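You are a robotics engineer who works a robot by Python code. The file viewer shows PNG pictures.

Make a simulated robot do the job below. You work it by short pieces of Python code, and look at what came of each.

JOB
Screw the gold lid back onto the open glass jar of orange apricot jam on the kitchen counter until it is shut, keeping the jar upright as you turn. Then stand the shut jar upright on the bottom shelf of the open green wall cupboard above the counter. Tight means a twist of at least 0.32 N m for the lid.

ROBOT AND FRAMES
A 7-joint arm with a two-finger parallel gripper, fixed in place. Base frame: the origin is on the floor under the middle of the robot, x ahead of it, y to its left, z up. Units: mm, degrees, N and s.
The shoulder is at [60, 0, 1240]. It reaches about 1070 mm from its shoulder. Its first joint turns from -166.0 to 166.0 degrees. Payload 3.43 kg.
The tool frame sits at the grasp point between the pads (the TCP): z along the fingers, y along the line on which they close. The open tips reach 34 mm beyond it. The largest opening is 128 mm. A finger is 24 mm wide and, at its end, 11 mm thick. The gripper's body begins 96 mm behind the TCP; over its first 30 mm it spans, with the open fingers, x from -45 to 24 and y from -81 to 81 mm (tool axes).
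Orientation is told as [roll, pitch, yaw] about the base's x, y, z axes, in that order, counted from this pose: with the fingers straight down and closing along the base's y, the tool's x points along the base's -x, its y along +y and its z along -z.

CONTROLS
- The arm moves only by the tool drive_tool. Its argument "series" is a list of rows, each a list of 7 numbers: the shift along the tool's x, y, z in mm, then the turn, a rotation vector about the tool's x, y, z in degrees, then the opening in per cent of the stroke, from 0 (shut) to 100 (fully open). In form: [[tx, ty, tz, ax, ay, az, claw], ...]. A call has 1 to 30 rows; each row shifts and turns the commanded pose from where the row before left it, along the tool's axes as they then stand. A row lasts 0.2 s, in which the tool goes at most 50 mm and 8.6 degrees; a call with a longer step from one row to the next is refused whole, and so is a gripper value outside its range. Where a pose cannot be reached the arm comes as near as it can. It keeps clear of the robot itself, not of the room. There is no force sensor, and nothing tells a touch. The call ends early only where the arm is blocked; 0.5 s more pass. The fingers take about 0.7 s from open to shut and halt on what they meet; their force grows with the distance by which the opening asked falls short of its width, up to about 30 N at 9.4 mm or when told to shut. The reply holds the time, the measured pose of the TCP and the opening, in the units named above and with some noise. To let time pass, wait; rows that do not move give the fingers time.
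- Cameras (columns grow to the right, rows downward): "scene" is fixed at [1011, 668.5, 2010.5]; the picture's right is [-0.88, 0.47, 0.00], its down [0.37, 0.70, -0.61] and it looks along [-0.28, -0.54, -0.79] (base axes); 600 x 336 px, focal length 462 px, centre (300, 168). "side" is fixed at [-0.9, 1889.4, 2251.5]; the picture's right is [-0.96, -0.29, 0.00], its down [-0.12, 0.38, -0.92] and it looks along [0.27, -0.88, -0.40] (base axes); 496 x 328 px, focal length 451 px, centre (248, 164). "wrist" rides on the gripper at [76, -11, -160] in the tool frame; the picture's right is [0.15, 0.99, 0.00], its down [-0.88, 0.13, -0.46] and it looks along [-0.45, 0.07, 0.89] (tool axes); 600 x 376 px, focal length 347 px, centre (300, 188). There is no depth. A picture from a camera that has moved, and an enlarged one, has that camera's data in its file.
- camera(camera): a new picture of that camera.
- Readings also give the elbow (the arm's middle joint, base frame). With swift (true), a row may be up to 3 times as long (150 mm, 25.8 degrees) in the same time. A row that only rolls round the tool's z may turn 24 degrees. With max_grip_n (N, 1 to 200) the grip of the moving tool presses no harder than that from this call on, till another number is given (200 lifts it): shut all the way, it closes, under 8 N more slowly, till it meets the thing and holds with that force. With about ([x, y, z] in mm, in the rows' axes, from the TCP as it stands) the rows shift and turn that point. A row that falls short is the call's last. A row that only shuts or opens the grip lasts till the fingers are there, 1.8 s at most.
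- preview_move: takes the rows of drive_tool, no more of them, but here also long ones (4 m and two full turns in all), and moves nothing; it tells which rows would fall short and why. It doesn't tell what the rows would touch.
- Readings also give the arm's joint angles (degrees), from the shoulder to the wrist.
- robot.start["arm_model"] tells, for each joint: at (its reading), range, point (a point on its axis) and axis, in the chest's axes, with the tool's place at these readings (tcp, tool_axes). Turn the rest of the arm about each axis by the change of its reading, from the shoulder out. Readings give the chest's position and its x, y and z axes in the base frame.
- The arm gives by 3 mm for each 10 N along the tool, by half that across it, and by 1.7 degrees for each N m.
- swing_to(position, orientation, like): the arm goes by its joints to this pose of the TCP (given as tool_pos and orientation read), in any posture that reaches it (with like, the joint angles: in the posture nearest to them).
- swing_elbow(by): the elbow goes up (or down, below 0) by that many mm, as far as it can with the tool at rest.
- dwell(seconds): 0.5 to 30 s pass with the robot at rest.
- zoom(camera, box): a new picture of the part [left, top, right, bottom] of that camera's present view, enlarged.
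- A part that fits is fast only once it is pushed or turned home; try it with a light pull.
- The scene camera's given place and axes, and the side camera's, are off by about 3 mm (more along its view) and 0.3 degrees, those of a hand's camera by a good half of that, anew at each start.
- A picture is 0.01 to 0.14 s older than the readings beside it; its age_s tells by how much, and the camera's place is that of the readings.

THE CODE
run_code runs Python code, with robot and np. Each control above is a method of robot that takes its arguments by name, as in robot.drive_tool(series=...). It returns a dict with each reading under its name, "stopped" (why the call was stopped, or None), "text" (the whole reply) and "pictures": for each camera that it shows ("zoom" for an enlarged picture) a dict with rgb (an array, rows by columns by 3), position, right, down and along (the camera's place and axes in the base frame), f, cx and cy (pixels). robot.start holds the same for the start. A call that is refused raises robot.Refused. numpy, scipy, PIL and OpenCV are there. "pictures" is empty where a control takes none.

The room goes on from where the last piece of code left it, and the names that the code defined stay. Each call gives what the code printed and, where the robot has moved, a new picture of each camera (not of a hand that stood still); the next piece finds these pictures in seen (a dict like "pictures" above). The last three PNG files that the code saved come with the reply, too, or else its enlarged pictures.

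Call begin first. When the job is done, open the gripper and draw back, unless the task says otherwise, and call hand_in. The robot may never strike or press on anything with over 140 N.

Request:
begin()

```text
The code runs in /workdir/runs/start0.
t: 0.0
tool_pos: [222.8, -11.3, 873.5]
orientation: [2.5, -76.9, -2.2]
gripper_width: 128.1
joint angles: [0.1, -77.7, 0.0, 145.9, -0.3, 8.3, 0.0]
elbow: [-360.1, 0.1, 1107.8]
chest position: [50.5, -17.8, 1243.3]
chest axes: [[1.0, 0.0047, 0.0076], [-0.0048, 0.9999, 0.0143], [-0.0076, -0.0144, 0.9999]]
at 0 s; pictures: scene, wrist, side
```

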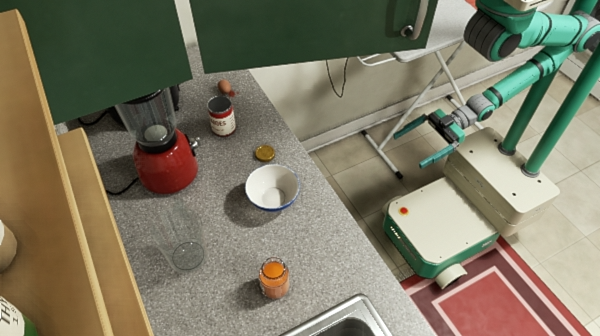

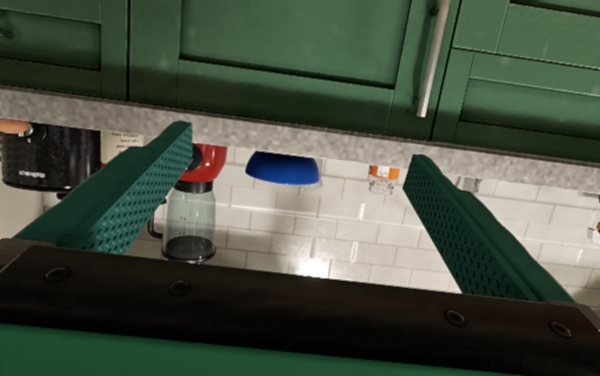

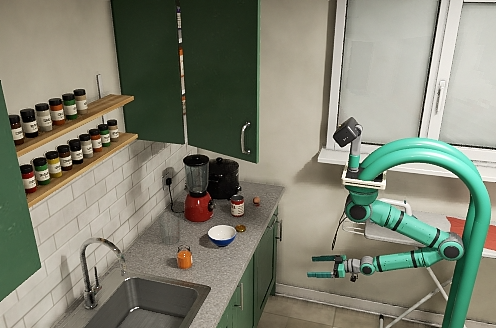

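```python
import pprint
print(robot.start.keys())
pprint.pprint({k:v for k,v in robot.start.items() if k!='pictures'})
for k,p in robot.start['pictures'].items():
    print(k,{a:(b if a!='rgb' else b.shape) for a,b in p.items()})
r=robot.zoom(camera='scene',box=[200,110,350,194]); z1=r['pictures']['zoom']
r=robot.zoom(camera='scene',box=[220,236,350,316]); z2=r['pictures']['zoom']
r=robot.zoom(camera='side',box=[90,0,300,180]); z3=r['pictures']['zoom']
print({a:(b if a!='rgb' else b.shape) for a,b in z1.items()})
```

```text
dict_keys(['stopped', 'text', 't', 'tool_pos', 'orientation', 'gripper_width', 'joint angles', 'elbow', 'chest position', 'chest axes', 'pictures', 'arm_model'])
{'arm_model': {'at': [0.14, -77.67, -0.01, 145.86, -0.33, 8.31, 0.01],
               'axis': [[-0.0076, -0.0143, -0.9999],
                        [-0.0023, -0.9999, 0.0144],
                        [-0.9785, -0.0007, -0.2062],
                        [-0.0023, -0.9999, 0.0142],
                        [0.9256, -0.0075, -0.3784],
                        [-0.0001, -0.9998, 0.0195],
                        [0.9706, -0.0048, -0.2408]],
               'point': [[10.2, 19.2, 96.5],
                         [9.4, 17.7, -3.5],
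                         [-118.1, 17.7, -30.4],
                         [-407.5, 16.9, -132.8],
                         [-308.7, 15.4, -217.0],
                         [-66.1, 13.5, -316.2],
                         [1.9, 13.1, -333.0]],
               'range': [[-164.0, 164.0],
                         [-84.0, 124.0],
                         [-147.0, 147.0],
                         [2.0, 147.0],
                         [-164.0, 164.0],
                         [-115.0, 115.0],
                         [-172.0, 172.0]],
               'slides': [False, False, False, False, False, False, False],
               'tcp': [177.5, 12.3, -376.6],
               'tool_axes': [[-0.2408, -0.0186, -0.9704],
                             [0.0002, 0.9998, -0.0192],
                             [0.9706, -0.0048, -0.2408]]},
 'chest axes': [[1.0, 0.0047, 0.0076],
                [-0.0048, 0.9999, 0.0143],
                [-0.0076, -0.0144, 0.9999]],
 'chest position': [50.5, -17.8, 1243.3],
 'elbow': [-360.1, 0.1, 1107.8],
 'gripper_width': 128.1,
 'joint angles': [0.1, -77.7, 0.0, 145.9, -0.3, 8.3, 0.0],
 'orientation': [2.5, -76.9, -2.2],
 'stopped': None,
 't': 0.0,
 'text': 't: 0.0\n'
         'tool_pos: [222.8, -11.3, 873.5]\n'
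         'orientation: [2.5, -76.9, -2.2]\n'
         'gripper_width: 128.1\n'
         'joint angles: [0.1, -77.7, 0.0, 145.9, -0.3, 8.3, 0.0]\n'
         'elbow: [-360.1, 0.1, 1107.8]\n'
         'chest position: [50.5, -17.8, 1243.3]\n'
         'chest axes: [[1.0, 0.0047, 0.0076], [-0.0048, 0.9999, 0.0143], '
         '[-0.0076, -0.0144, 0.9999]]',
 'tool_pos': [222.8, -11.3, 873.5]}
scene {'position': array([1011. ,  668.5, 2010.5]), 'right': array([-0.884 ,  0.4675,  0.    ]), 'down': array([ 0.3708,  0.7011, -0.609 ]), 'along': array([-0.2847, -0.5384, -0.7932]), 'f': 461.6, 'cx': 300.0, 'cy': 168.0, 'age_s': 0.067, 'rgb': (336, 600, 3)}
wrist {'position': array([ 51.9, -22.5, 833.9]), 'right': array([-0.0378,  0.9903, -0.1336]), 'down': array([-0.2453,  0.1203,  0.9619]), 'along': array([0.9687, 0.0691, 0.2384]), 'f': 347.4, 'cx': 300.0, 'cy': 188.0, 'age_s': 0.022, 'rgb': (376, 600, 3)}
side {'position': array([-9.0000e-01,  1.8894e+03,  2.2515e+03]), 'right': array([-0.9556, -0.2946,  0.    ]), 'down': array([-0.1171,  0.38  , -0.9175]), 'along': array([ 0.2703, -0.8768, -0.3977]), 'f': 450.6, 'cx': 248.0, 'cy': 164.0, 'age_s': 0.056, 'rgb': (328, 496, 3)}
{'position': array([1011. ,  668.5, 2010.5]), 'right': array([-0.884 ,  0.4675,  0.    ]), 'down': array([ 0.3708,  0.7011, -0.609 ]), 'along': array([-0.2847, -0.5384, -0.7932]), 'f': 1846.3, 'cx': 400.0, 'cy': 232.0, 'age_s': 0.067, 'rgb': (336, 600, 3)}
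at 0 s; pictures: 002_zoom.png, 003_zoom.png, 004_zoom.png
```

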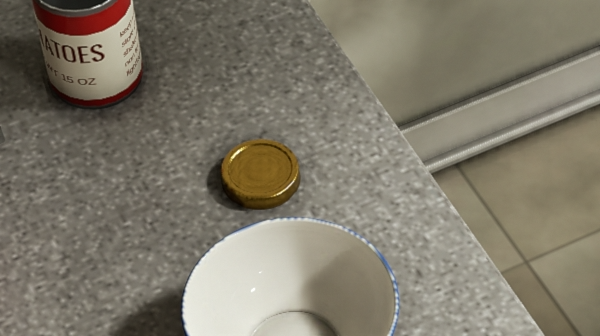

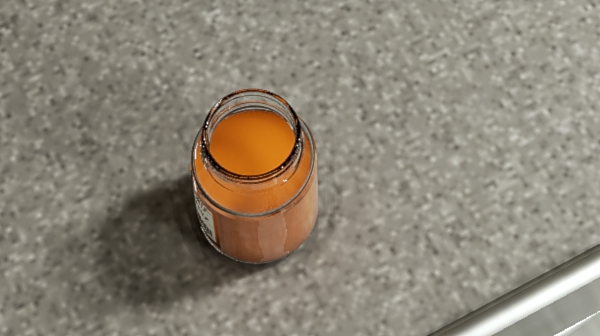

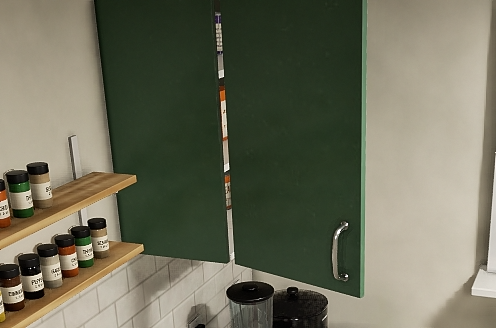

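```python
from scipy.spatial.transform import Rotation as Rot
from PIL import Image, ImageDraw
import cv2
np.set_printoptions(precision=2,suppress=True)
def ray(p,u,v):
    d=np.array(p['along'])+np.array(p['right'])*(u-p['cx'])/p['f']+np.array(p['down'])*(v-p['cy'])/p['f']
    return np.array(p['position'],float),d/np.linalg.norm(d)
def onz(p,u,v,z):
    o,d=ray(p,u,v); return o+d*(z-o[2])/d[2]
def onp(p,u,v,ax,val):
    o,d=ray(p,u,v); return o+d*(val-o[ax])/d[ax]
def tri(*obs):
    A=np.zeros((3,3));b=np.zeros(3);R=[]
    for p,u,v in obs:
        o,d=ray(p,u,v);M=np.eye(3)-np.outer(d,d);A+=M;b+=M@o;R.append((o,M))
    x=np.linalg.solve(A,b)
    return x,[round(float(np.linalg.norm(M@(x-o))),1) for o,M in R]
def proj(p,X):
    X=np.array(X,float)-p['position']
    z=X@p['along']
    return np.stack([p['cx']+p['f']*(X@p['right'])/z,p['cy']+p['f']*(X@p['down'])/z],-1)
R0=np.diag([-1.,1,-1])
def ori2R(o): return Rot.from_euler('xyz',o,degrees=True).as_matrix()@R0
def R2ori(R): return Rot.from_matrix(R@R0.T).as_euler('xyz',degrees=True)
print(ori2R(robot.start['orientation']))
S0=robot.start['pictures']
z4=robot.zoom(camera='side',box=[160,190,280,280])['pictures']['zoom']
z5=robot.zoom(camera='side',box=[170,235,215,275])['pictures']['zoom']
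z6=robot.zoom(camera='side',box=[200,208,264,252])['pictures']['zoom']
```

```text
[[-0.23 -0.    0.97]
 [ 0.01  1.    0.01]
 [-0.97  0.01 -0.23]]
at 0 s; pictures: 005_zoom.png, 006_zoom.png, 007_zoom.png
```

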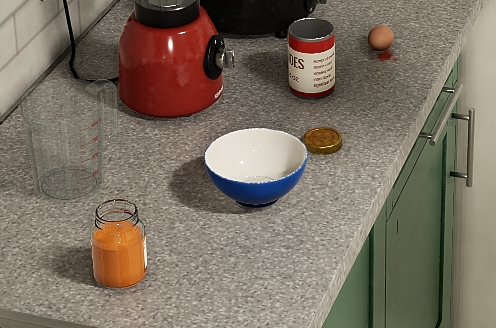

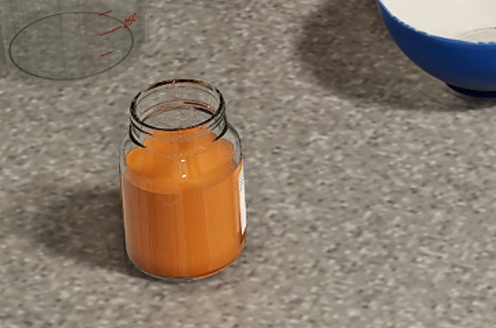

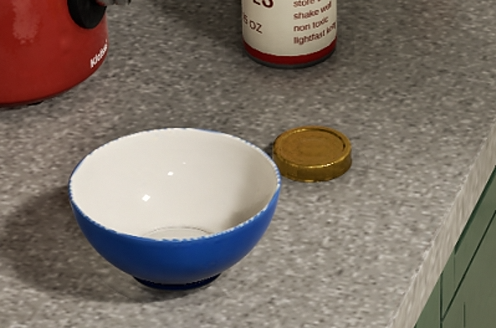

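```python
print('lid top',tri((z1,260,167),(z6,312,147)))
print('jar mouth',tri((z2,252,131),(z5,177,105)))
print('bowl',tri((z1,290,308),(z6,175,184)))
print('door low outer corner',tri((S0['scene'],425,47),(z3,361,297)))
print('door low hinge corner',tri((S0['scene'],205,73),(z3,235,263)))
print('cab low front corner',tri((S0['scene'],192,78),(z3,229,263)))
print('can top',tri((S0['scene'],219,104),(z4,311,29)))
print('egg',tri((S0['scene'],225,86),(z4,380,37)))
for z in [900,910,920]:
  print(z,onz(z1,310,0,z),onz(z1,545,335,z), onz(S0['scene'],435,335,z), onz(z6,400,325,z),onz(z6,495,150,z))
```

```text
lid top (array([ 682.45, -182.76,  914.52]), [1.2, 1.2])
jar mouth (array([ 842.19,  216.96, 1006.42]), [1.4, 1.4])
bowl (array([732.65, -18.52, 969.42]), [3.5, 3.5])
door low outer corner (array([ 489.43,  168.4 , 1479.76]), [1.0, 1.0])
door low hinge corner (array([ 868.2 ,   48.51, 1479.77]), [0.8, 0.8])
cab low front corner (array([ 890.1 ,   40.96, 1473.41]), [2.1, 2.1])
can top (array([ 754.86, -345.75, 1009.96]), [1.0, 1.0])
egg (array([ 683.08, -501.16,  927.43]), [1.1, 1.1])
900 [ 564.43 -337.58  900.  ] [563.35  47.49 900.  ] [562.77 506.31 900.  ] [558.01  -1.04 900.  ] [ 555.05 -244.08  900.  ]
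910 [ 568.45 -328.52  910.  ] [567.38  53.08 910.  ] [566.81 507.77 910.  ] [553.87  12.94 910.  ] [ 550.93 -228.29  910.  ]
920 [ 572.47 -319.46  920.  ] [571.41  58.67 920.  ] [570.85 509.23 920.  ] [549.74  26.93 920.  ] [ 546.82 -212.5   920.  ]
at 0 s; pictures: none, as the robot has not moved
```

```python
AM=robot.start['arm_model']; CP=np.array(robot.start['chest position']); CA=np.array(robot.start['chest axes']).T
q0=np.array(AM['at']); AX=(CA@np.array(AM['axis']).T).T; AX/=np.linalg.norm(AX,axis=1)[:,None]
PT=(CA@np.array(AM['point']).T).T+CP; T0=CA@np.array(AM['tcp'])+CP; RT0=CA@np.array(AM['tool_axes']).T
RT0=Rot.from_matrix(RT0).as_matrix()
RNG=np.array(AM['range'])
print(AX,PT,T0,RT0)
def fk(q,full=False):
    R=np.eye(3);t=np.zeros(3);pts=[];axs=[]
    for i in range(7):
        pts.append(R@PT[i]+t);axs.append(R@AX[i])
        Ri=Rot.from_rotvec(AX[i]*np.radians(q[i]-q0[i])).as_matrix()
        t=t+R@(PT[i]-Ri@PT[i]);R=R@Ri
    if full: return R@T0+t,R@RT0,np.array(pts),np.array(axs)
    return R@T0+t,R@RT0
print(fk(np.zeros(7),True))
print(np.linalg.norm(PT[3]-PT[1]),np.linalg.norm(PT[5]-PT[3]),np.linalg.norm(T0-PT[5]))
L=[]
for i in range(6):
    r=robot.camera(camera='wrist'); print({k:v for k,v in r.items() if k not in('pictures','text')})
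```

```text
[[ 0.    0.   -1.  ]
 [ 0.   -1.    0.  ]
 [-0.98 -0.   -0.21]
 [ 0.   -1.   -0.  ]
 [ 0.93  0.   -0.37]
 [ 0.   -1.    0.01]
 [ 0.97  0.   -0.23]] [[  59.87    0.06 1340.14]
 [  59.84   -0.01 1240.12]
 [ -67.45   -0.22 1212.26]
 [-356.07   -0.9  1107.66]
 [-256.62   -0.73 1024.2 ]
 [ -13.26   -0.06  926.82]
 [  54.87    0.1   910.54]] [230.8    0.76 868.26] [[-0.23 -0.    0.97]
 [-0.01  1.    0.  ]
 [-0.97 -0.   -0.23]]
(array([ 59.95,   0.05, 169.06]), array([[-1., -0.,  0.],
       [-0.,  1., -0.],
       [-0., -0., -1.]]), array([[  59.87,    0.06, 1340.14],
       [  59.84,   -0.01, 1240.12],
       [  59.88,    0.08, 1109.81],
       [ 100.44,    0.25,  805.52],
       [  59.9 ,   -0.02,  682.18],
       [  59.91,    0.05,  420.06],
       [  59.98,   -0.02,  350.01]]), array([[ 0.,  0., -1.],
       [ 0., -1.,  0.],
       [ 0., -0., -1.],
       [ 0., -1.,  0.],
       [ 0., -0., -1.],
       [ 0., -1.,  0.],
       [ 0.,  0., -1.]]))
436.5000814073438 387.58360389264357 250.99309948549904
{'stopped': None, 'taken': ''}
{'stopped': None, 'taken': ''}
{'stopped': None, 'taken': ''}
{'stopped': None, 'taken': ''}
{'stopped': None, 'taken': ''}
{'stopped': None, 'taken': ''}
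at 0 s; pictures: none, as the robot has not moved
```

```python
def show(r):
    print({k:v for k,v in r.items() if k not in('pictures','text','chest position','chest axes')})
for i in range(6):
    r=robot.dwell(seconds=0.5); show(r); print('   fk',fk(np.array(r['joint angles']))[0],r['chest position'],r['chest axes'][2])
print(r['text'])
```

```text
{'stopped': None, 't': 0.5, 'tool_pos': [230.3, -1.3, 870.7], 'orientation': [-1.3, -76.6, 1.3], 'gripper_width': 128.1, 'joint angles': [1.4, -76.6, -2.1, 145.8, -1.8, 6.8, -1.5], 'elbow': [-352.0, 8.9, 1098.6]}
   fk [236.16  12.43 864.74] [49.8, -18.4, 1243.4] [-0.0077, -0.0144, 0.9999]
{'stopped': None, 't': 1.0, 'tool_pos': [230.2, -0.9, 870.7], 'orientation': [-1.3, -76.7, 1.2], 'gripper_width': 128.1, 'joint angles': [1.5, -76.6, -2.2, 145.8, -1.8, 6.9, -1.6], 'elbow': [-353.8, 11.8, 1101.8]}
   fk [236.3   12.83 865.2 ] [49.7, -18.2, 1243.4] [-0.0077, -0.0143, 0.9999]
{'stopped': None, 't': 1.5, 'tool_pos': [230.2, -0.8, 870.7], 'orientation': [-1.3, -76.7, 1.2], 'gripper_width': 128.1, 'joint angles': [1.5, -76.6, -2.2, 145.8, -1.8, 6.9, -1.6], 'elbow': [-353.3, 12.7, 1102.3]}
   fk [236.3   12.83 865.2 ] [49.7, -18.2, 1243.4] [-0.0077, -0.0143, 0.9999]
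{'stopped': None, 't': 2.0, 'tool_pos': [230.2, -0.9, 870.7], 'orientation': [-1.3, -76.7, 1.2], 'gripper_width': 128.1, 'joint angles': [1.5, -76.6, -2.2, 145.8, -1.8, 6.9, -1.6], 'elbow': [-353.3, 12.7, 1102.3]}
   fk [236.3   12.83 865.2 ] [49.7, -18.2, 1243.4] [-0.0077, -0.0143, 0.9999]
{'stopped': None, 't': 2.5, 'tool_pos': [230.2, -0.9, 870.7], 'orientation': [-1.3, -76.7, 1.2], 'gripper_width': 128.1, 'joint angles': [1.5, -76.6, -2.2, 145.8, -1.8, 6.9, -1.6], 'elbow': [-353.7, 11.6, 1098.8]}
   fk [236.3   12.83 865.2 ] [49.7, -18.2, 1243.4] [-0.0077, -0.0143, 0.9999]
{'stopped': None, 't': 3.1, 'tool_pos': [230.0, -0.8, 870.8], 'orientation': [-1.3, -76.7, 1.2], 'gripper_width': 128.1, 'joint angles': [1.5, -76.6, -2.2, 145.8, -1.8, 6.9, -1.6], 'elbow': [-353.7, 11.6, 1098.8]}
   fk [236.3   12.83 865.2 ] [49.5, -18.2, 1243.4] [-0.008, -0.0143, 0.9999]
t: 3.1
tool_pos: [230.0, -0.8, 870.8]
orientation: [-1.3, -76.7, 1.2]
gripper_width: 128.1
joint angles: [1.5, -76.6, -2.2, 145.8, -1.8, 6.9, -1.6]
elbow: [-353.7, 11.6, 1098.8]
chest position: [49.5, -18.2, 1243.4]
chest axes: [[1.0, -0.0001, 0.008], [0.0, 0.9999, 0.0143], [-0.008, -0.0143, 0.9999]]
at 3 s; pictures: scene, wrist, side
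```

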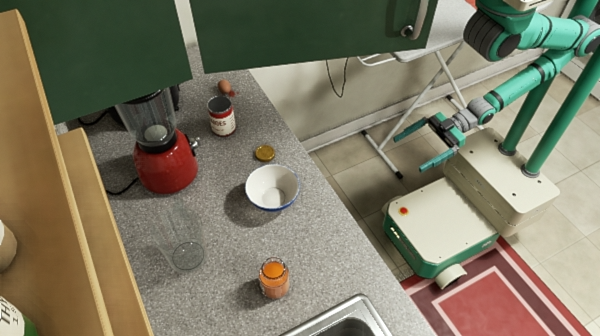

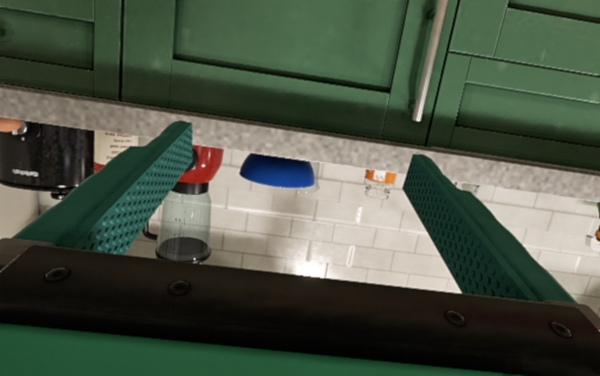

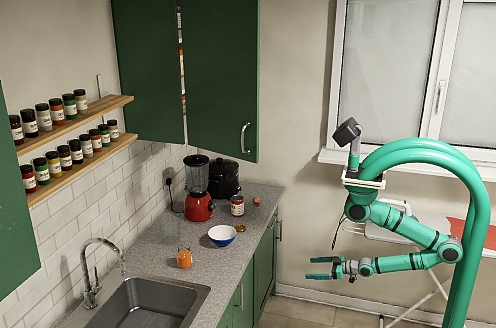

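```python
class St: pass
S=St(); S.r=r; S.claw=100
def pose(r=None):
    r=r or S.r
    return np.array(r['tool_pos'],float),ori2R(r['orientation'])
S.cp,S.cR=pose()
def mkrows(p0,R0_,p1,R1,claw,step=40,astep=7,n=None):
    rv=Rot.from_matrix(R0_.T@R1).as_rotvec()
    if n is None: n=max(1,int(np.ceil(np.linalg.norm(p1-p0)/step)),int(np.ceil(np.degrees(np.linalg.norm(rv))/astep)))
    rows=[];Rc=R0_.copy()
    for i in range(n):
        d=Rc.T@((p1-p0)/n)
        rows.append([float(x) for x in list(d)+list(np.degrees(rv/n))+[claw]])
        Rc=Rc@Rot.from_rotvec(rv/n).as_matrix()
    return rows
def brief(r):
    print('t',r['t'],'pos',r['tool_pos'],'ori',r['orientation'],'w',r['gripper_width'],'q',r['joint angles'],'elb',r['elbow'],'STOP:'+str(r['stopped']) if r['stopped'] else '')
def drive(rows,quiet=False,**kw):
    for i in range(0,len(rows),30):
        r=robot.drive_tool(series=rows[i:i+30],**kw); S.r=r
        if r['stopped']: 
            brief(r); print(r['text']); S.cp,S.cR=pose(); raise RuntimeError('stopped')
    if not quiet: brief(r)
    return r
def goto(p=None,R=None,claw=None,step=40,astep=7,frm='meas',prev=False,quiet=False,**kw):
    p0,R0_=pose() if frm=='meas' else (S.cp,S.cR)
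    p=p0 if p is None else np.array(p,float); R=R0_ if R is None else np.array(R)
    if R.shape==(3,): R=ori2R(R)
    c=S.claw if claw is None else claw
    rows=mkrows(p0,R0_,p,R,c,step,astep)
    if prev:
        if len(rows)>30: rows=mkrows(p0,R0_,p,R,c,n=30)
        print(robot.preview_move(series=rows)['text']); return
    S.claw=c
    r=drive(rows,quiet=quiet,**kw); S.cp,S.cR=p,R
    return r
goto([400,-120,1150],[0,-110,-5],prev=True)
```

```text
would fall short: row 1, 2, 3, 4, 5, 6, 7, 8, 9 (row 1: joint 4 at its end (1 is at the shoulder); short by 22.0 mm and 1.0 degrees; no clear posture reaches the last pose from here; it does with the tool turned by [-9.0, -21.0, 20.0] degrees about the base axes)
at 3 s; pictures: scene, wrist, side
```

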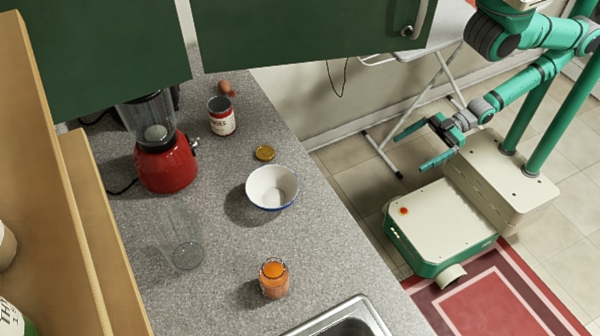

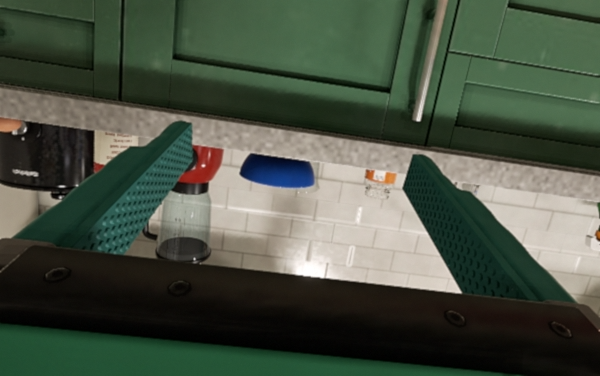

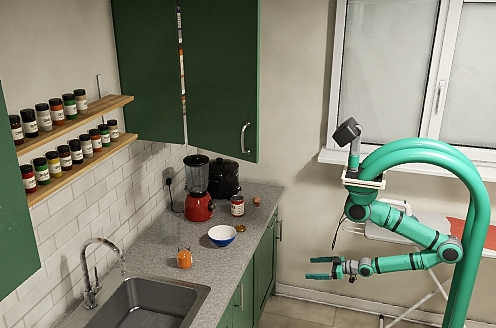

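```python
goto([440,-30,920],[0,-85,0],prev=True)
goto([440,-30,920],[0,-85,0])
goto([520,-70,1020],[0,-95,0])
goto([660,-150,1220],[0,-110,0],prev=True)
```

```text
would fall short: row 2 (row 2: joint 4 at its end (1 is at the shoulder); short by 38.0 mm and 1.0 degrees; another posture of the arm reaches the last pose)
t 4.7 pos [277.0, -7.9, 876.5] ori [-1.9, -78.8, 1.5] w 128.1 q [1.1, -68.5, -1.5, 146.1, -1.5, 0.8, -1.1] elb [-326.2, 7.3, 1043.6] 
t 5.4 pos [288.3, -9.0, 881.7] ori [-0.5, -79.7, 0.7] w 128.1 q [0.4, -66.6, -0.7, 146.6, -0.9, -0.7, -0.6] elb [-327.0, -0.2, 1029.5] 
would fall short: row 1, 2, 3, 4, 5, 6, 7, 8 (row 1: joint 4 at its end (1 is at the shoulder); short by 34.0 mm and 2.0 degrees; another posture of the arm reaches the last pose)
at 5 s; pictures: scene, wrist, side
```

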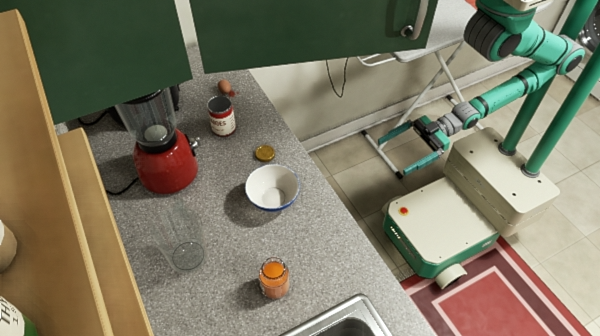

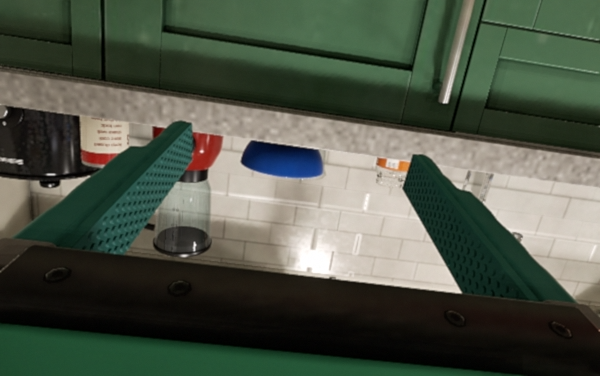

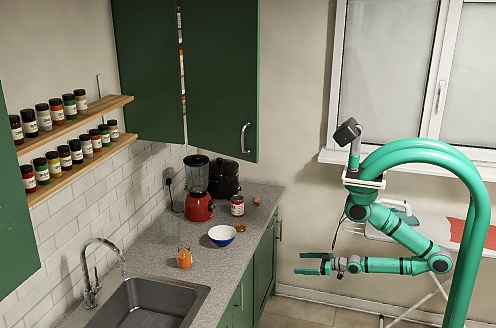

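```python
print(S.r['text'])
SH=np.array([60,0,1240.])
def drive(rows,quiet=False,**kw):
    for i in range(0,len(rows),30):
        r=robot.drive_tool(series=rows[i:i+30],**kw); S.r=r
        if r['stopped'] or 'short' in r['text']: 
            print(r['text']); S.cp,S.cR=pose(); raise RuntimeError('stopped')
    if not quiet: brief(r)
    return r
def path(wps,claw=None,step=40,astep=7,prev=False,frm='meas',quiet=False,**kw):
    p0,R0_=pose() if frm=='meas' else (S.cp,S.cR)
    c=S.claw if claw is None else claw
    rows=[]
    for p,R in wps:
        p=np.array(p,float);R=np.array(R,float)
        if R.shape==(3,): R=ori2R(R)
        rows+=mkrows(p0,R0_,p,R,c,step,astep); p0,R0_=p,R
    if prev:
        t=robot.preview_move(series=rows[:30])['text']; print(len(rows),'rows:',t); return t
    S.claw=c
    r=drive(rows,quiet=quiet,**kw); S.cp,S.cR=p0,R0_
    return r
def wp_w(w,o): 
    R=ori2R(o); return (np.array(w)+251*R[:,2],R)
wps=[wp_w([60,-10,890],[0,-80,0]),wp_w([150,-20,900],[0,-88,0]),wp_w([235,-40,940],[0,-98,0]),wp_w([320,-80,1010],[0,-108,0]),wp_w([380,-130,1120],[0,-112,0])]
for w in wps: print(w[0])
path(wps,prev=True)
```

```text
t: 5.4
tool_pos: [288.3, -9.0, 881.7]
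orientation: [-0.5, -79.7, 0.7]
gripper_width: 128.1
joint angles: [0.4, -66.6, -0.7, 146.6, -0.9, -0.7, -0.6]
elbow: [-327.0, -0.2, 1029.5]
out of reach, approached as far as the arm can: row 1 (row 1: joint 4 at its end (1 is at the shoulder); short by 25.0 mm and 1.0 degrees)
joints allow a turn about the tool's z of: [250.0, -260.0]
chest position: [49.3, -18.5, 1243.1]
chest axes: [[1.0, 0.0017, 0.0076], [-0.0018, 0.9999, 0.0145], [-0.0076, -0.0145, 0.9999]]
[307.19 -10.   846.41]
[400.85 -20.   891.24]
[483.56 -40.   974.93]
[ 558.72  -80.   1087.56]
[ 612.72 -130.   1214.03]
16 rows: every row is in reach
at 5 s; pictures: scene, wrist, side
```

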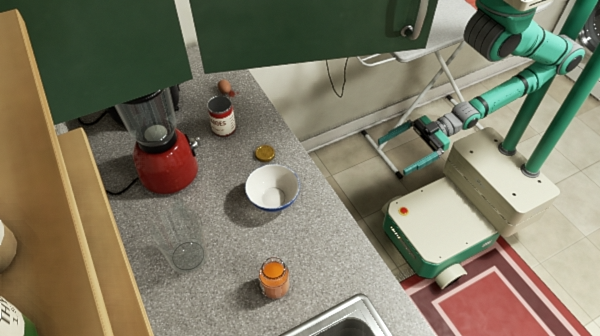

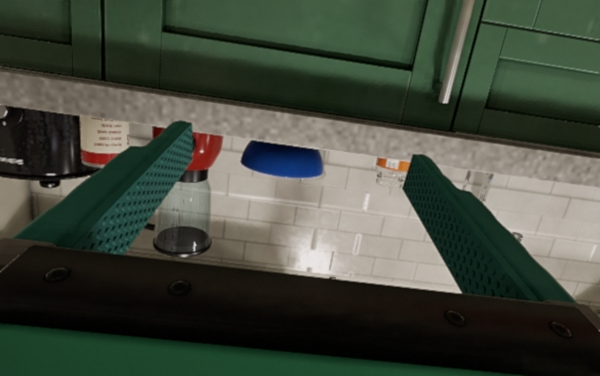

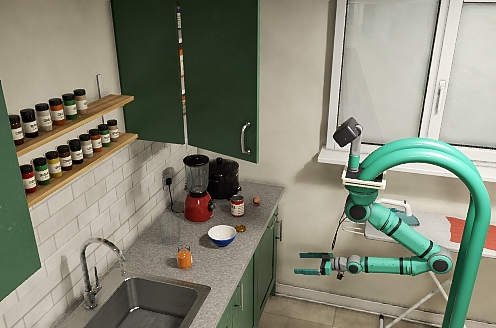

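```python
def drive(rows,quiet=False,**kw):
    for i in range(0,len(rows),30):
        r=robot.drive_tool(series=rows[i:i+30],**kw); S.r=r
        if r['stopped'] or 'short' in r['text'] or 'out of reach' in r['text']: 
            print(r['text']); S.cp,S.cR=pose(); raise RuntimeError('stopped')
    if not quiet: brief(r)
    return r
r=path(wps); print(fk(np.array(r['joint angles']))[0]); print(r['text'])
```

```text
t 9.7 pos [616.1, -130.6, 1211.2] ori [-179.5, -68.1, 179.4] w 128.1 q [-32.6, 14.0, 56.5, 138.0, 38.6, -44.3, -33.7] elb [184.2, 40.0, 822.3] 
[ 625.39 -109.18 1206.29]
t: 9.7
tool_pos: [616.1, -130.6, 1211.2]
orientation: [-179.5, -68.1, 179.4]
gripper_width: 128.1
joint angles: [-32.6, 14.0, 56.5, 138.0, 38.6, -44.3, -33.7]
elbow: [184.2, 40.0, 822.3]
joints allow a turn about the tool's z of: [290.0, -150.0]
chest position: [51.0, -17.9, 1243.2]
chest axes: [[1.0, -0.0001, 0.0076], [0.0, 0.9999, 0.0143], [-0.0076, -0.0143, 0.9999]]
at 10 s; pictures: scene, wrist, side
```

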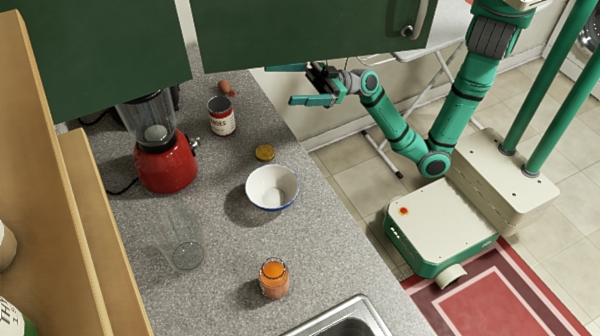

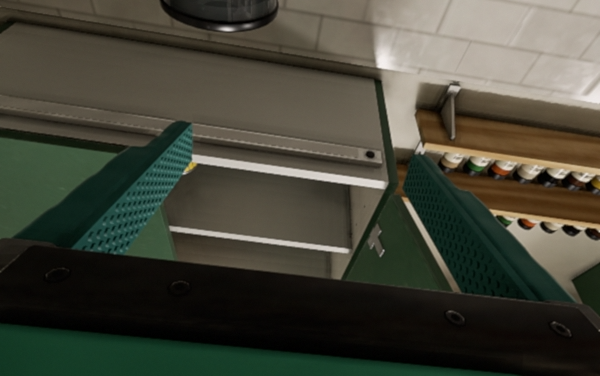

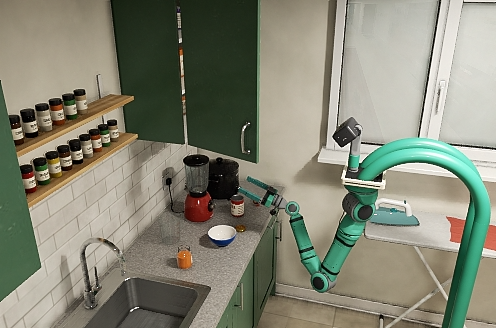

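```python
W1=seen['wrist']
def Rh(yaw=0,pitch=0):
    # horizontal tool, camera on top; pitch>0 = fingers point down
    B=np.array([[0,0,1],[0,-1,0],[1,0,0.]]).T  # columns x,y,z
    B=np.column_stack([[0,0,1.],[0,-1.,0],[1.,0,0]])
    return Rot.from_euler('yz',[pitch,yaw],degrees=True).as_matrix()@B
rows=[[0,0,0,0,0,20,100]]*9
print(robot.preview_move(series=rows)['text'])
drive(rows)
path([([640,-160,1300],Rh(0,-15)),([700,-170,1500],Rh(0,-12))],prev=True)
```

```text
every row is in reach
t 12.1 pos [614.0, -128.7, 1210.9] ori [180.0, 67.9, 0.1] w 128.1 q [-50.3, 55.2, 96.0, 138.3, 47.1, -77.7, 107.7] elb [319.1, 247.4, 989.6] 
9 rows: every row is in reach
at 12 s; pictures: scene, wrist, side
```

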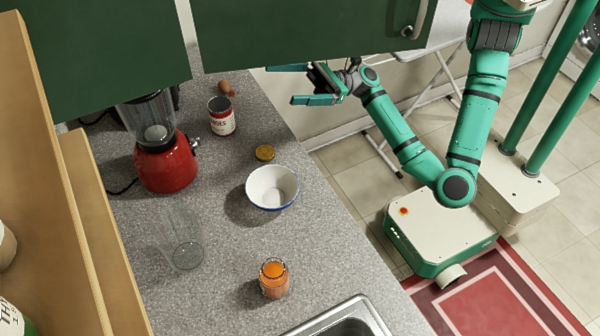

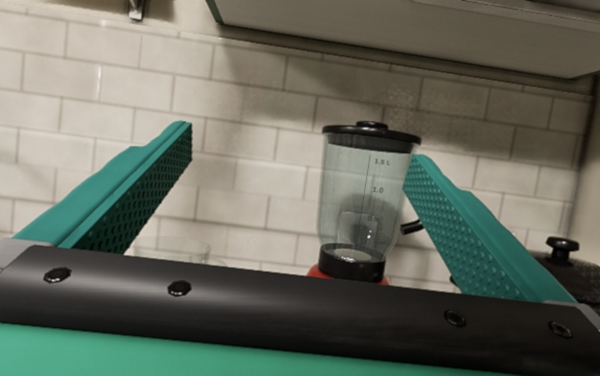

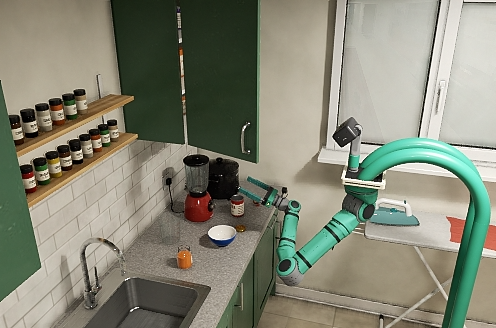

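```python
path([([640,-170,1300],Rh(0,-18))])
path([([680,-190,1420],Rh(0,-18))])
if S.r['elbow'][2]<1300: path([([700,-190,1560],Rh(0,-18))])
```

```text
t 13.2 pos [636.0, -171.7, 1303.5] ori [179.7, 72.0, -0.5] w 128.1 q [-35.2, 62.5, 77.1, 136.9, 29.4, -86.6, 117.6] elb [399.2, 190.1, 1051.3] 
t 14.4 pos [681.8, -188.6, 1415.7] ori [179.8, 72.1, -0.3] w 128.1 q [-27.3, 73.4, 62.9, 127.5, 15.9, -86.7, 121.0] elb [450.8, 160.4, 1133.6] 
t 15.7 pos [700.8, -191.4, 1564.3] ori [179.8, 72.1, -0.3] w 128.1 q [-22.2, 87.1, 50.4, 115.5, 2.2, -85.7, 126.2] elb [475.3, 136.3, 1243.8]
at 16 s; pictures: scene, wrist, side
```

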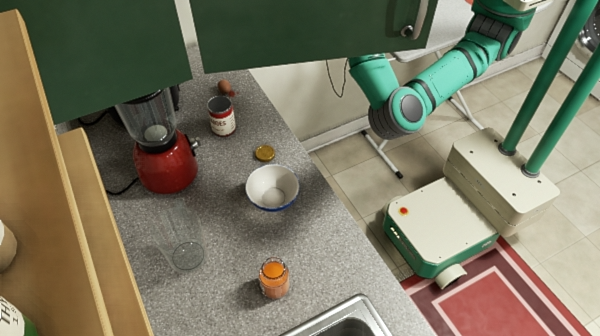

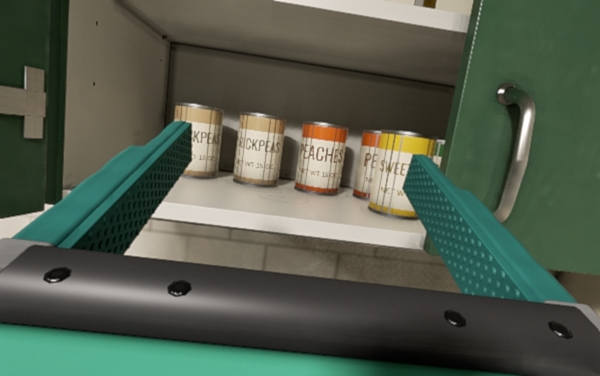

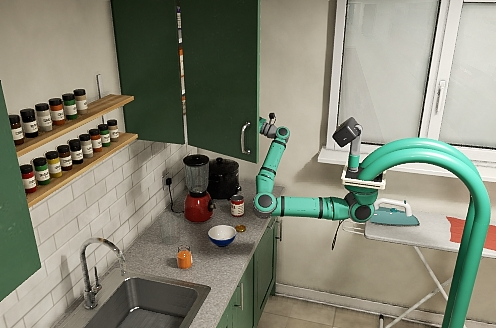

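```python
C1=seen['wrist']
path([([740,-120,1620],Rh(0,-12))])
C2=robot.camera(camera='wrist')['pictures']['wrist']
def big(p,name,box=None,s=2):
    im=Image.fromarray(p['rgb'])
    if box: im=im.crop(box)
    im.resize((im.width*s,im.height*s),Image.BICUBIC).save(name)
big(C1,'c1.png');big(C2,'c2.png')
```

```text
t 16.7 pos [740.1, -119.4, 1617.0] ori [-179.6, 77.8, 0.4] w 128.1 q [-26.5, 91.3, 42.6, 106.5, -11.5, -80.7, 132.9] elb [459.4, 171.2, 1281.3]
at 17 s; pictures: scene, wrist, side, c1.png, c2.png
```

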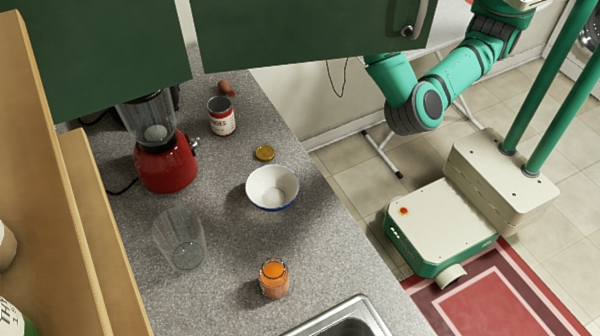

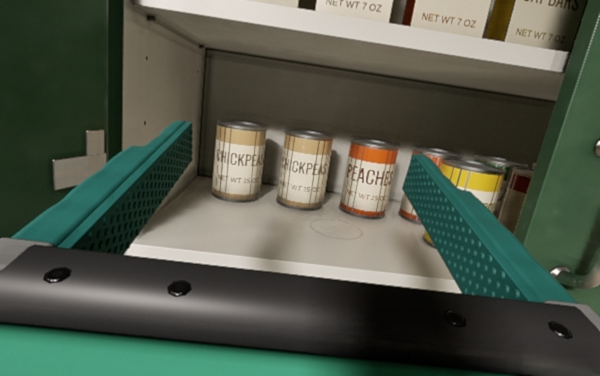

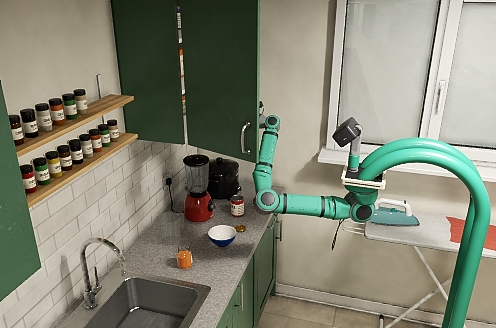

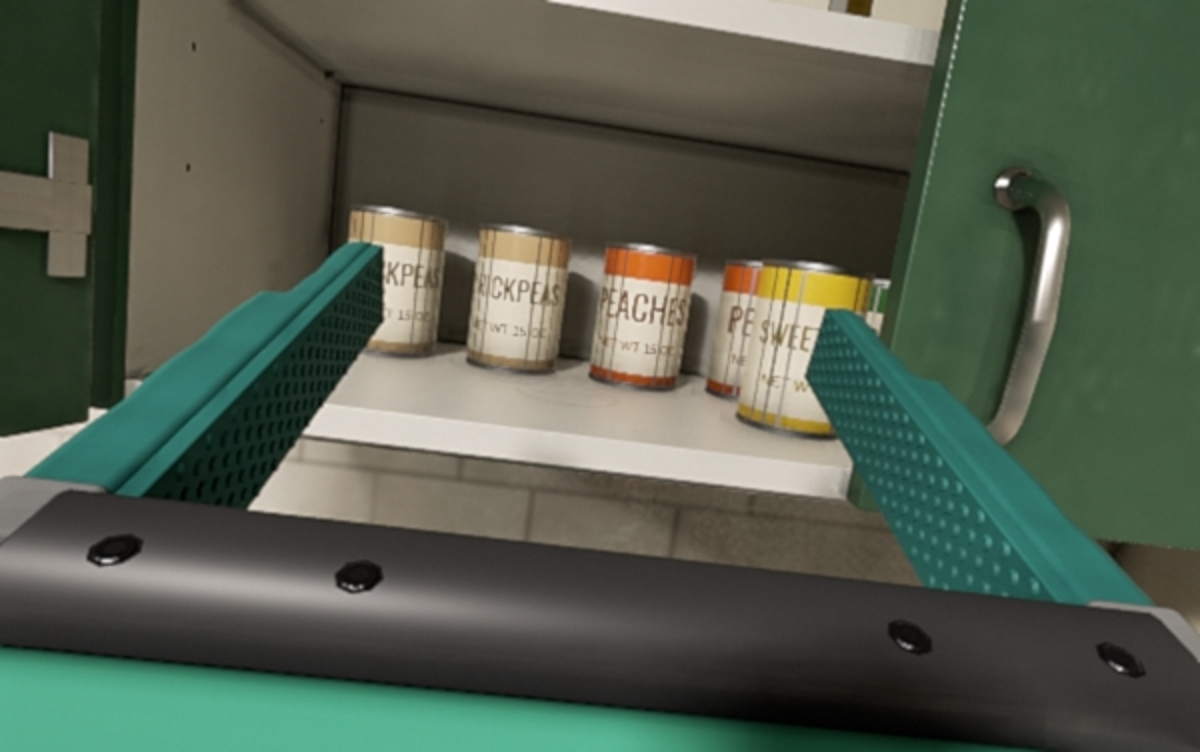

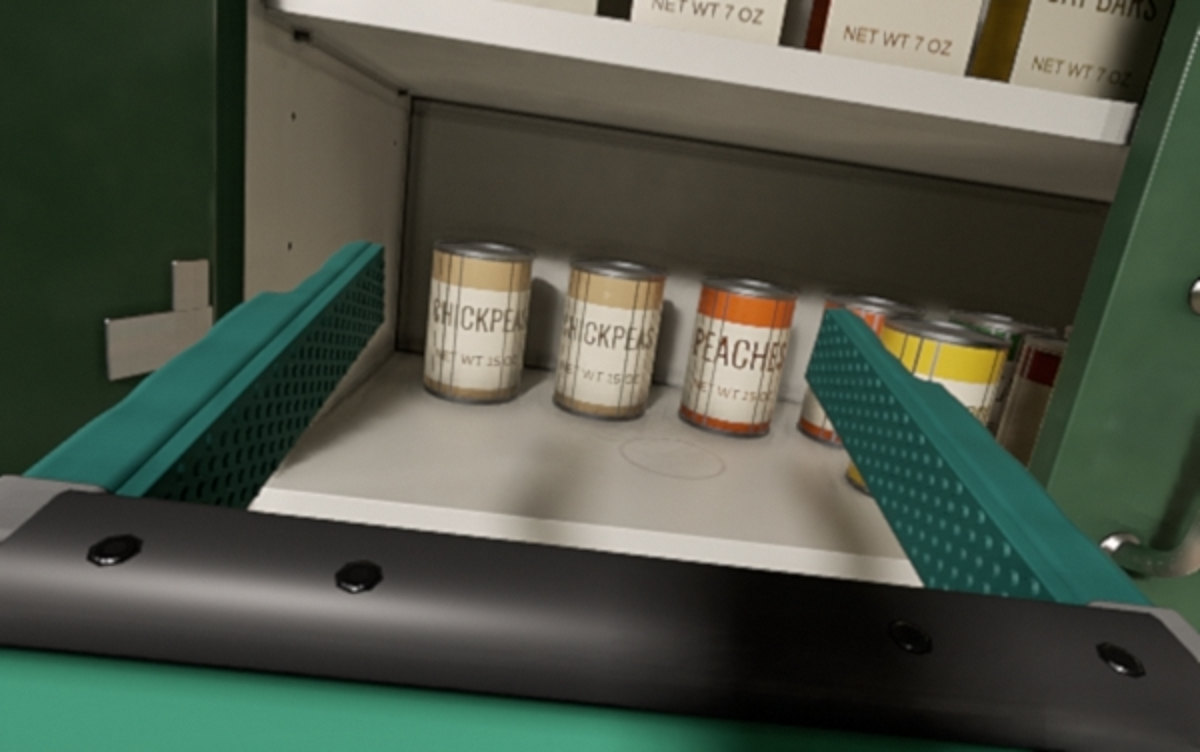

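```python
def t2(a,b): return tri((C1,a[0]/2,a[1]/2),(C2,b[0]/2,b[1]/2))
print('back top-left corner',t2((343,86),(412,97)))
print('can1 top',t2((399,213),(483,250)))
print('can2 top',t2((526,231),(619,268)))
print('can3 top',t2((650,250),(748,288)))
print('can2 bottom front',t2((510,372),(600,418)))
print('can3 bottom front',t2((632,389),(722,436)))
print('yellow top',t2((815,268),(946,333)))
print('hole',t2((188,167),(290,246)),t2((194,46),(293,117)))
print('ring',t2((568,394),(672,458)))
for z in [1490,1495,1500]:
    print(z,'front edge',onz(C1,330/2,403/2,z),onz(C1,845/2,468/2,z),onz(C2,265/2,487/2,z),onz(C2,905/2,558/2,z))
for x in [890,900]:
    print(x,'upper shelf low edge',onp(C1,550/2,2/2,0,x),onp(C1,930/2,64/2,0,x),onp(C2,275/2,10/2,0,x),onp(C2,1125/2,144/2,0,x))
    print('  bottom board', onp(C1,330/2,403/2,0,x),onp(C1,845/2,468/2,0,x),onp(C1,845/2,497/2,0,x),onp(C2,265/2,487/2,0,x))
```

```text
back top-left corner (array([1200.81,   42.26, 1712.91]), [0.4, 0.4])
can1 top (array([1098.32,  -42.15, 1604.73]), [0.6, 0.6])
can2 top (array([1094.4 , -144.25, 1605.52]), [0.3, 0.3])
can3 top (array([1096.28, -244.93, 1604.45]), [0.2, 0.2])
can2 bottom front (array([1072.4 , -145.91, 1493.73]), [0.5, 0.5])
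can3 bottom front (array([1077.06, -243.76, 1491.16]), [1.9, 1.9])
yellow top (array([ 983.95, -342.72, 1605.2 ]), [0.3, 0.3])
hole (array([ 940.17,   38.03, 1608.41]), [0.2, 0.2]) (array([ 938.78,   37.5 , 1672.44]), [0.7, 0.7])
ring (array([ 999.96, -191.81, 1495.99]), [0.5, 0.5])
1490 front edge [ 915.11  -58.02 1490.  ] [ 914.03 -357.64 1490.  ] [ 901.02   31.8  1490.  ] [ 905.76 -310.04 1490.  ]
1495 front edge [ 895.04  -64.25 1495.  ] [ 894.01 -348.43 1495.  ] [ 891.12   27.69 1495.  ] [ 895.72 -303.97 1495.  ]
1500 front edge [ 874.96  -70.48 1500.  ] [ 873.99 -339.22 1500.  ] [ 881.22   23.57 1500.  ] [ 885.68 -297.9  1500.  ]
890 upper shelf low edge [ 890.   -154.71 1708.79] [ 890.   -348.01 1709.76] [ 890.     27.62 1711.1 ] [ 890.   -346.83 1712.57]
  bottom board [ 890.    -65.81 1496.25] [ 890.   -346.58 1496.  ] [ 890.   -349.91 1479.52] [ 890.     27.22 1495.56]
900 upper shelf low edge [ 900.   -154.05 1712.14] [ 900.   -352.66 1713.12] [ 900.     31.79 1712.76] [ 900.   -354.32 1714.27]
  bottom board [ 900.    -62.71 1493.76] [ 900.   -351.19 1493.5 ] [ 900.   -354.61 1476.57] [ 900.     31.38 1490.52]
at 17 s; pictures: none, as the robot has not moved
```

```python
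path([([690,-170,1450],Rh(0,-10)),([690,-170,1300],Rh(0,5))])
path([([690,-170,1200],Rh(0,45))],prev=True)
path([([690,-170,1200],Rh(0,45))])
path([([660,-170,1100],Rh(0,90))],prev=True)
```

```text
t 19.0 pos [689.8, -169.2, 1300.0] ori [2.4, 85.1, -177.8] w 128.1 q [-29.0, 68.0, 61.6, 129.8, -1.1, -97.1, 124.0] elb [436.0, 166.0, 1092.7] 
6 rows: every row is in reach
t 20.7 pos [689.9, -168.9, 1200.2] ori [-0.3, 44.8, -179.9] w 128.1 q [-24.2, 72.2, 54.1, 115.9, -38.1, -113.9, 122.0] elb [455.4, 141.6, 1131.0] 
7 rows: every row is in reach
at 21 s; pictures: scene, wrist, side
```

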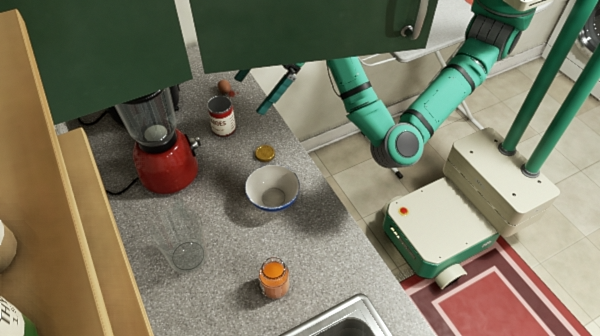

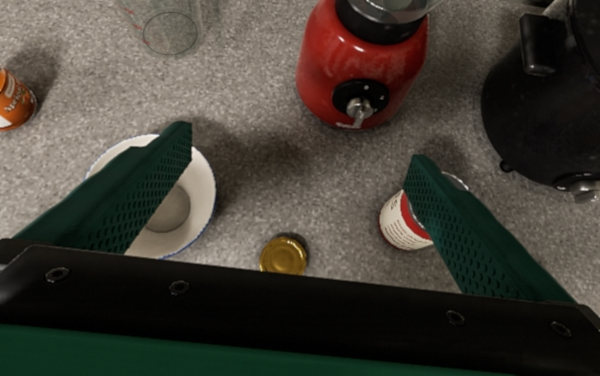

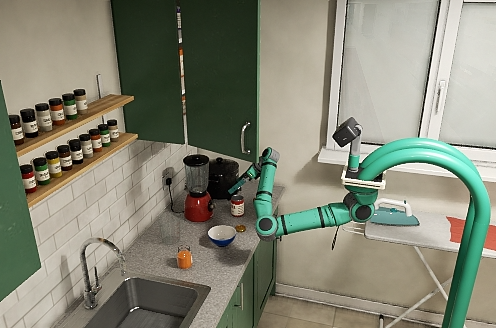

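```python
WL0=seen['wrist']
print(onz(WL0,284,256,914))
path([([720,0,1150],Rh(5,45)),([750,190,1090],Rh(15,45))],prev=True)
path([([720,0,1150],Rh(5,45))])
path([([750,190,1090],Rh(15,45))])
```

```text
[ 684.18 -178.56  914.  ]
11 rows: every row is in reach
t 22.7 pos [720.9, -1.1, 1149.7] ori [-0.3, 45.3, -175.3] w 128.1 q [-48.8, 75.3, 66.5, 117.0, -45.5, -95.5, 123.0] elb [368.0, 296.8, 1143.9] 
t 24.4 pos [749.2, 189.0, 1090.5] ori [0.1, 44.9, -165.1] w 128.1 q [-62.4, 69.9, 69.0, 107.4, -41.9, -85.1, 133.1] elb [282.3, 347.2, 1103.3]
at 24 s; pictures: scene, wrist, side
```

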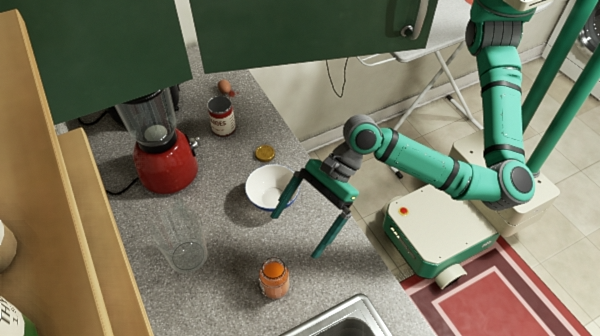

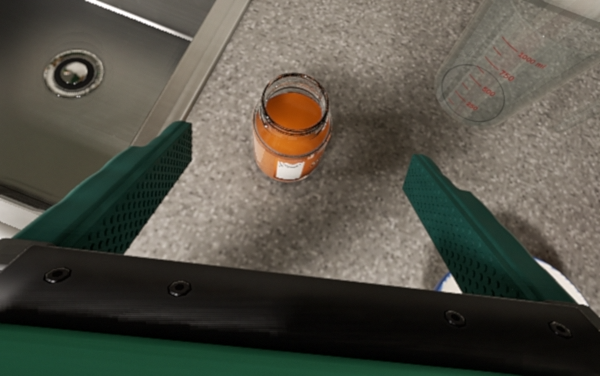

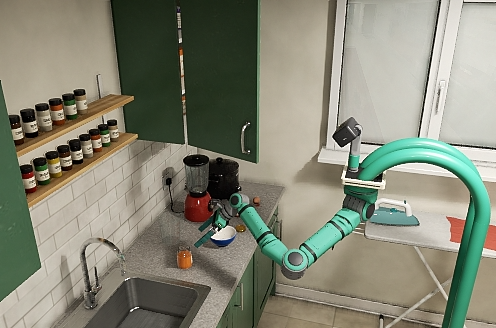

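```python
J1=robot.zoom(camera='wrist',box=[195,60,395,185])['pictures']['zoom']
def circ(c,r,n=90):
    a=np.linspace(0,2*np.pi,n); return np.array(c,float)+r*np.c_[np.cos(a),np.sin(a),0*a]
def overlay(p,circs,name,s=2,pts=()):
    im=Image.fromarray(p['rgb']); im=im.resize((im.width*s,im.height*s),Image.BICUBIC); d=ImageDraw.Draw(im)
    for c,r in circs:
        for u,v in proj(p,circ(c,r,60))*s: d.ellipse([u-1,v-1,u+1,v+1],fill=(0,255,255))
    for X in pts:
        u,v=proj(p,X)*s; d.line([u-5,v,u+5,v],fill=(255,0,255)); d.line([u,v-5,u,v+5],fill=(255,0,255))
    im.save(name)
cs=[([842,217,1006],26),([842,217,902],35),([842,217,978],35)]
overlay(J1,cs,'a.png');overlay(z2,cs,'b.png');overlay(z5,cs,'c.png')
```

```text
at 24 s; pictures: a.png, b.png, c.png
```

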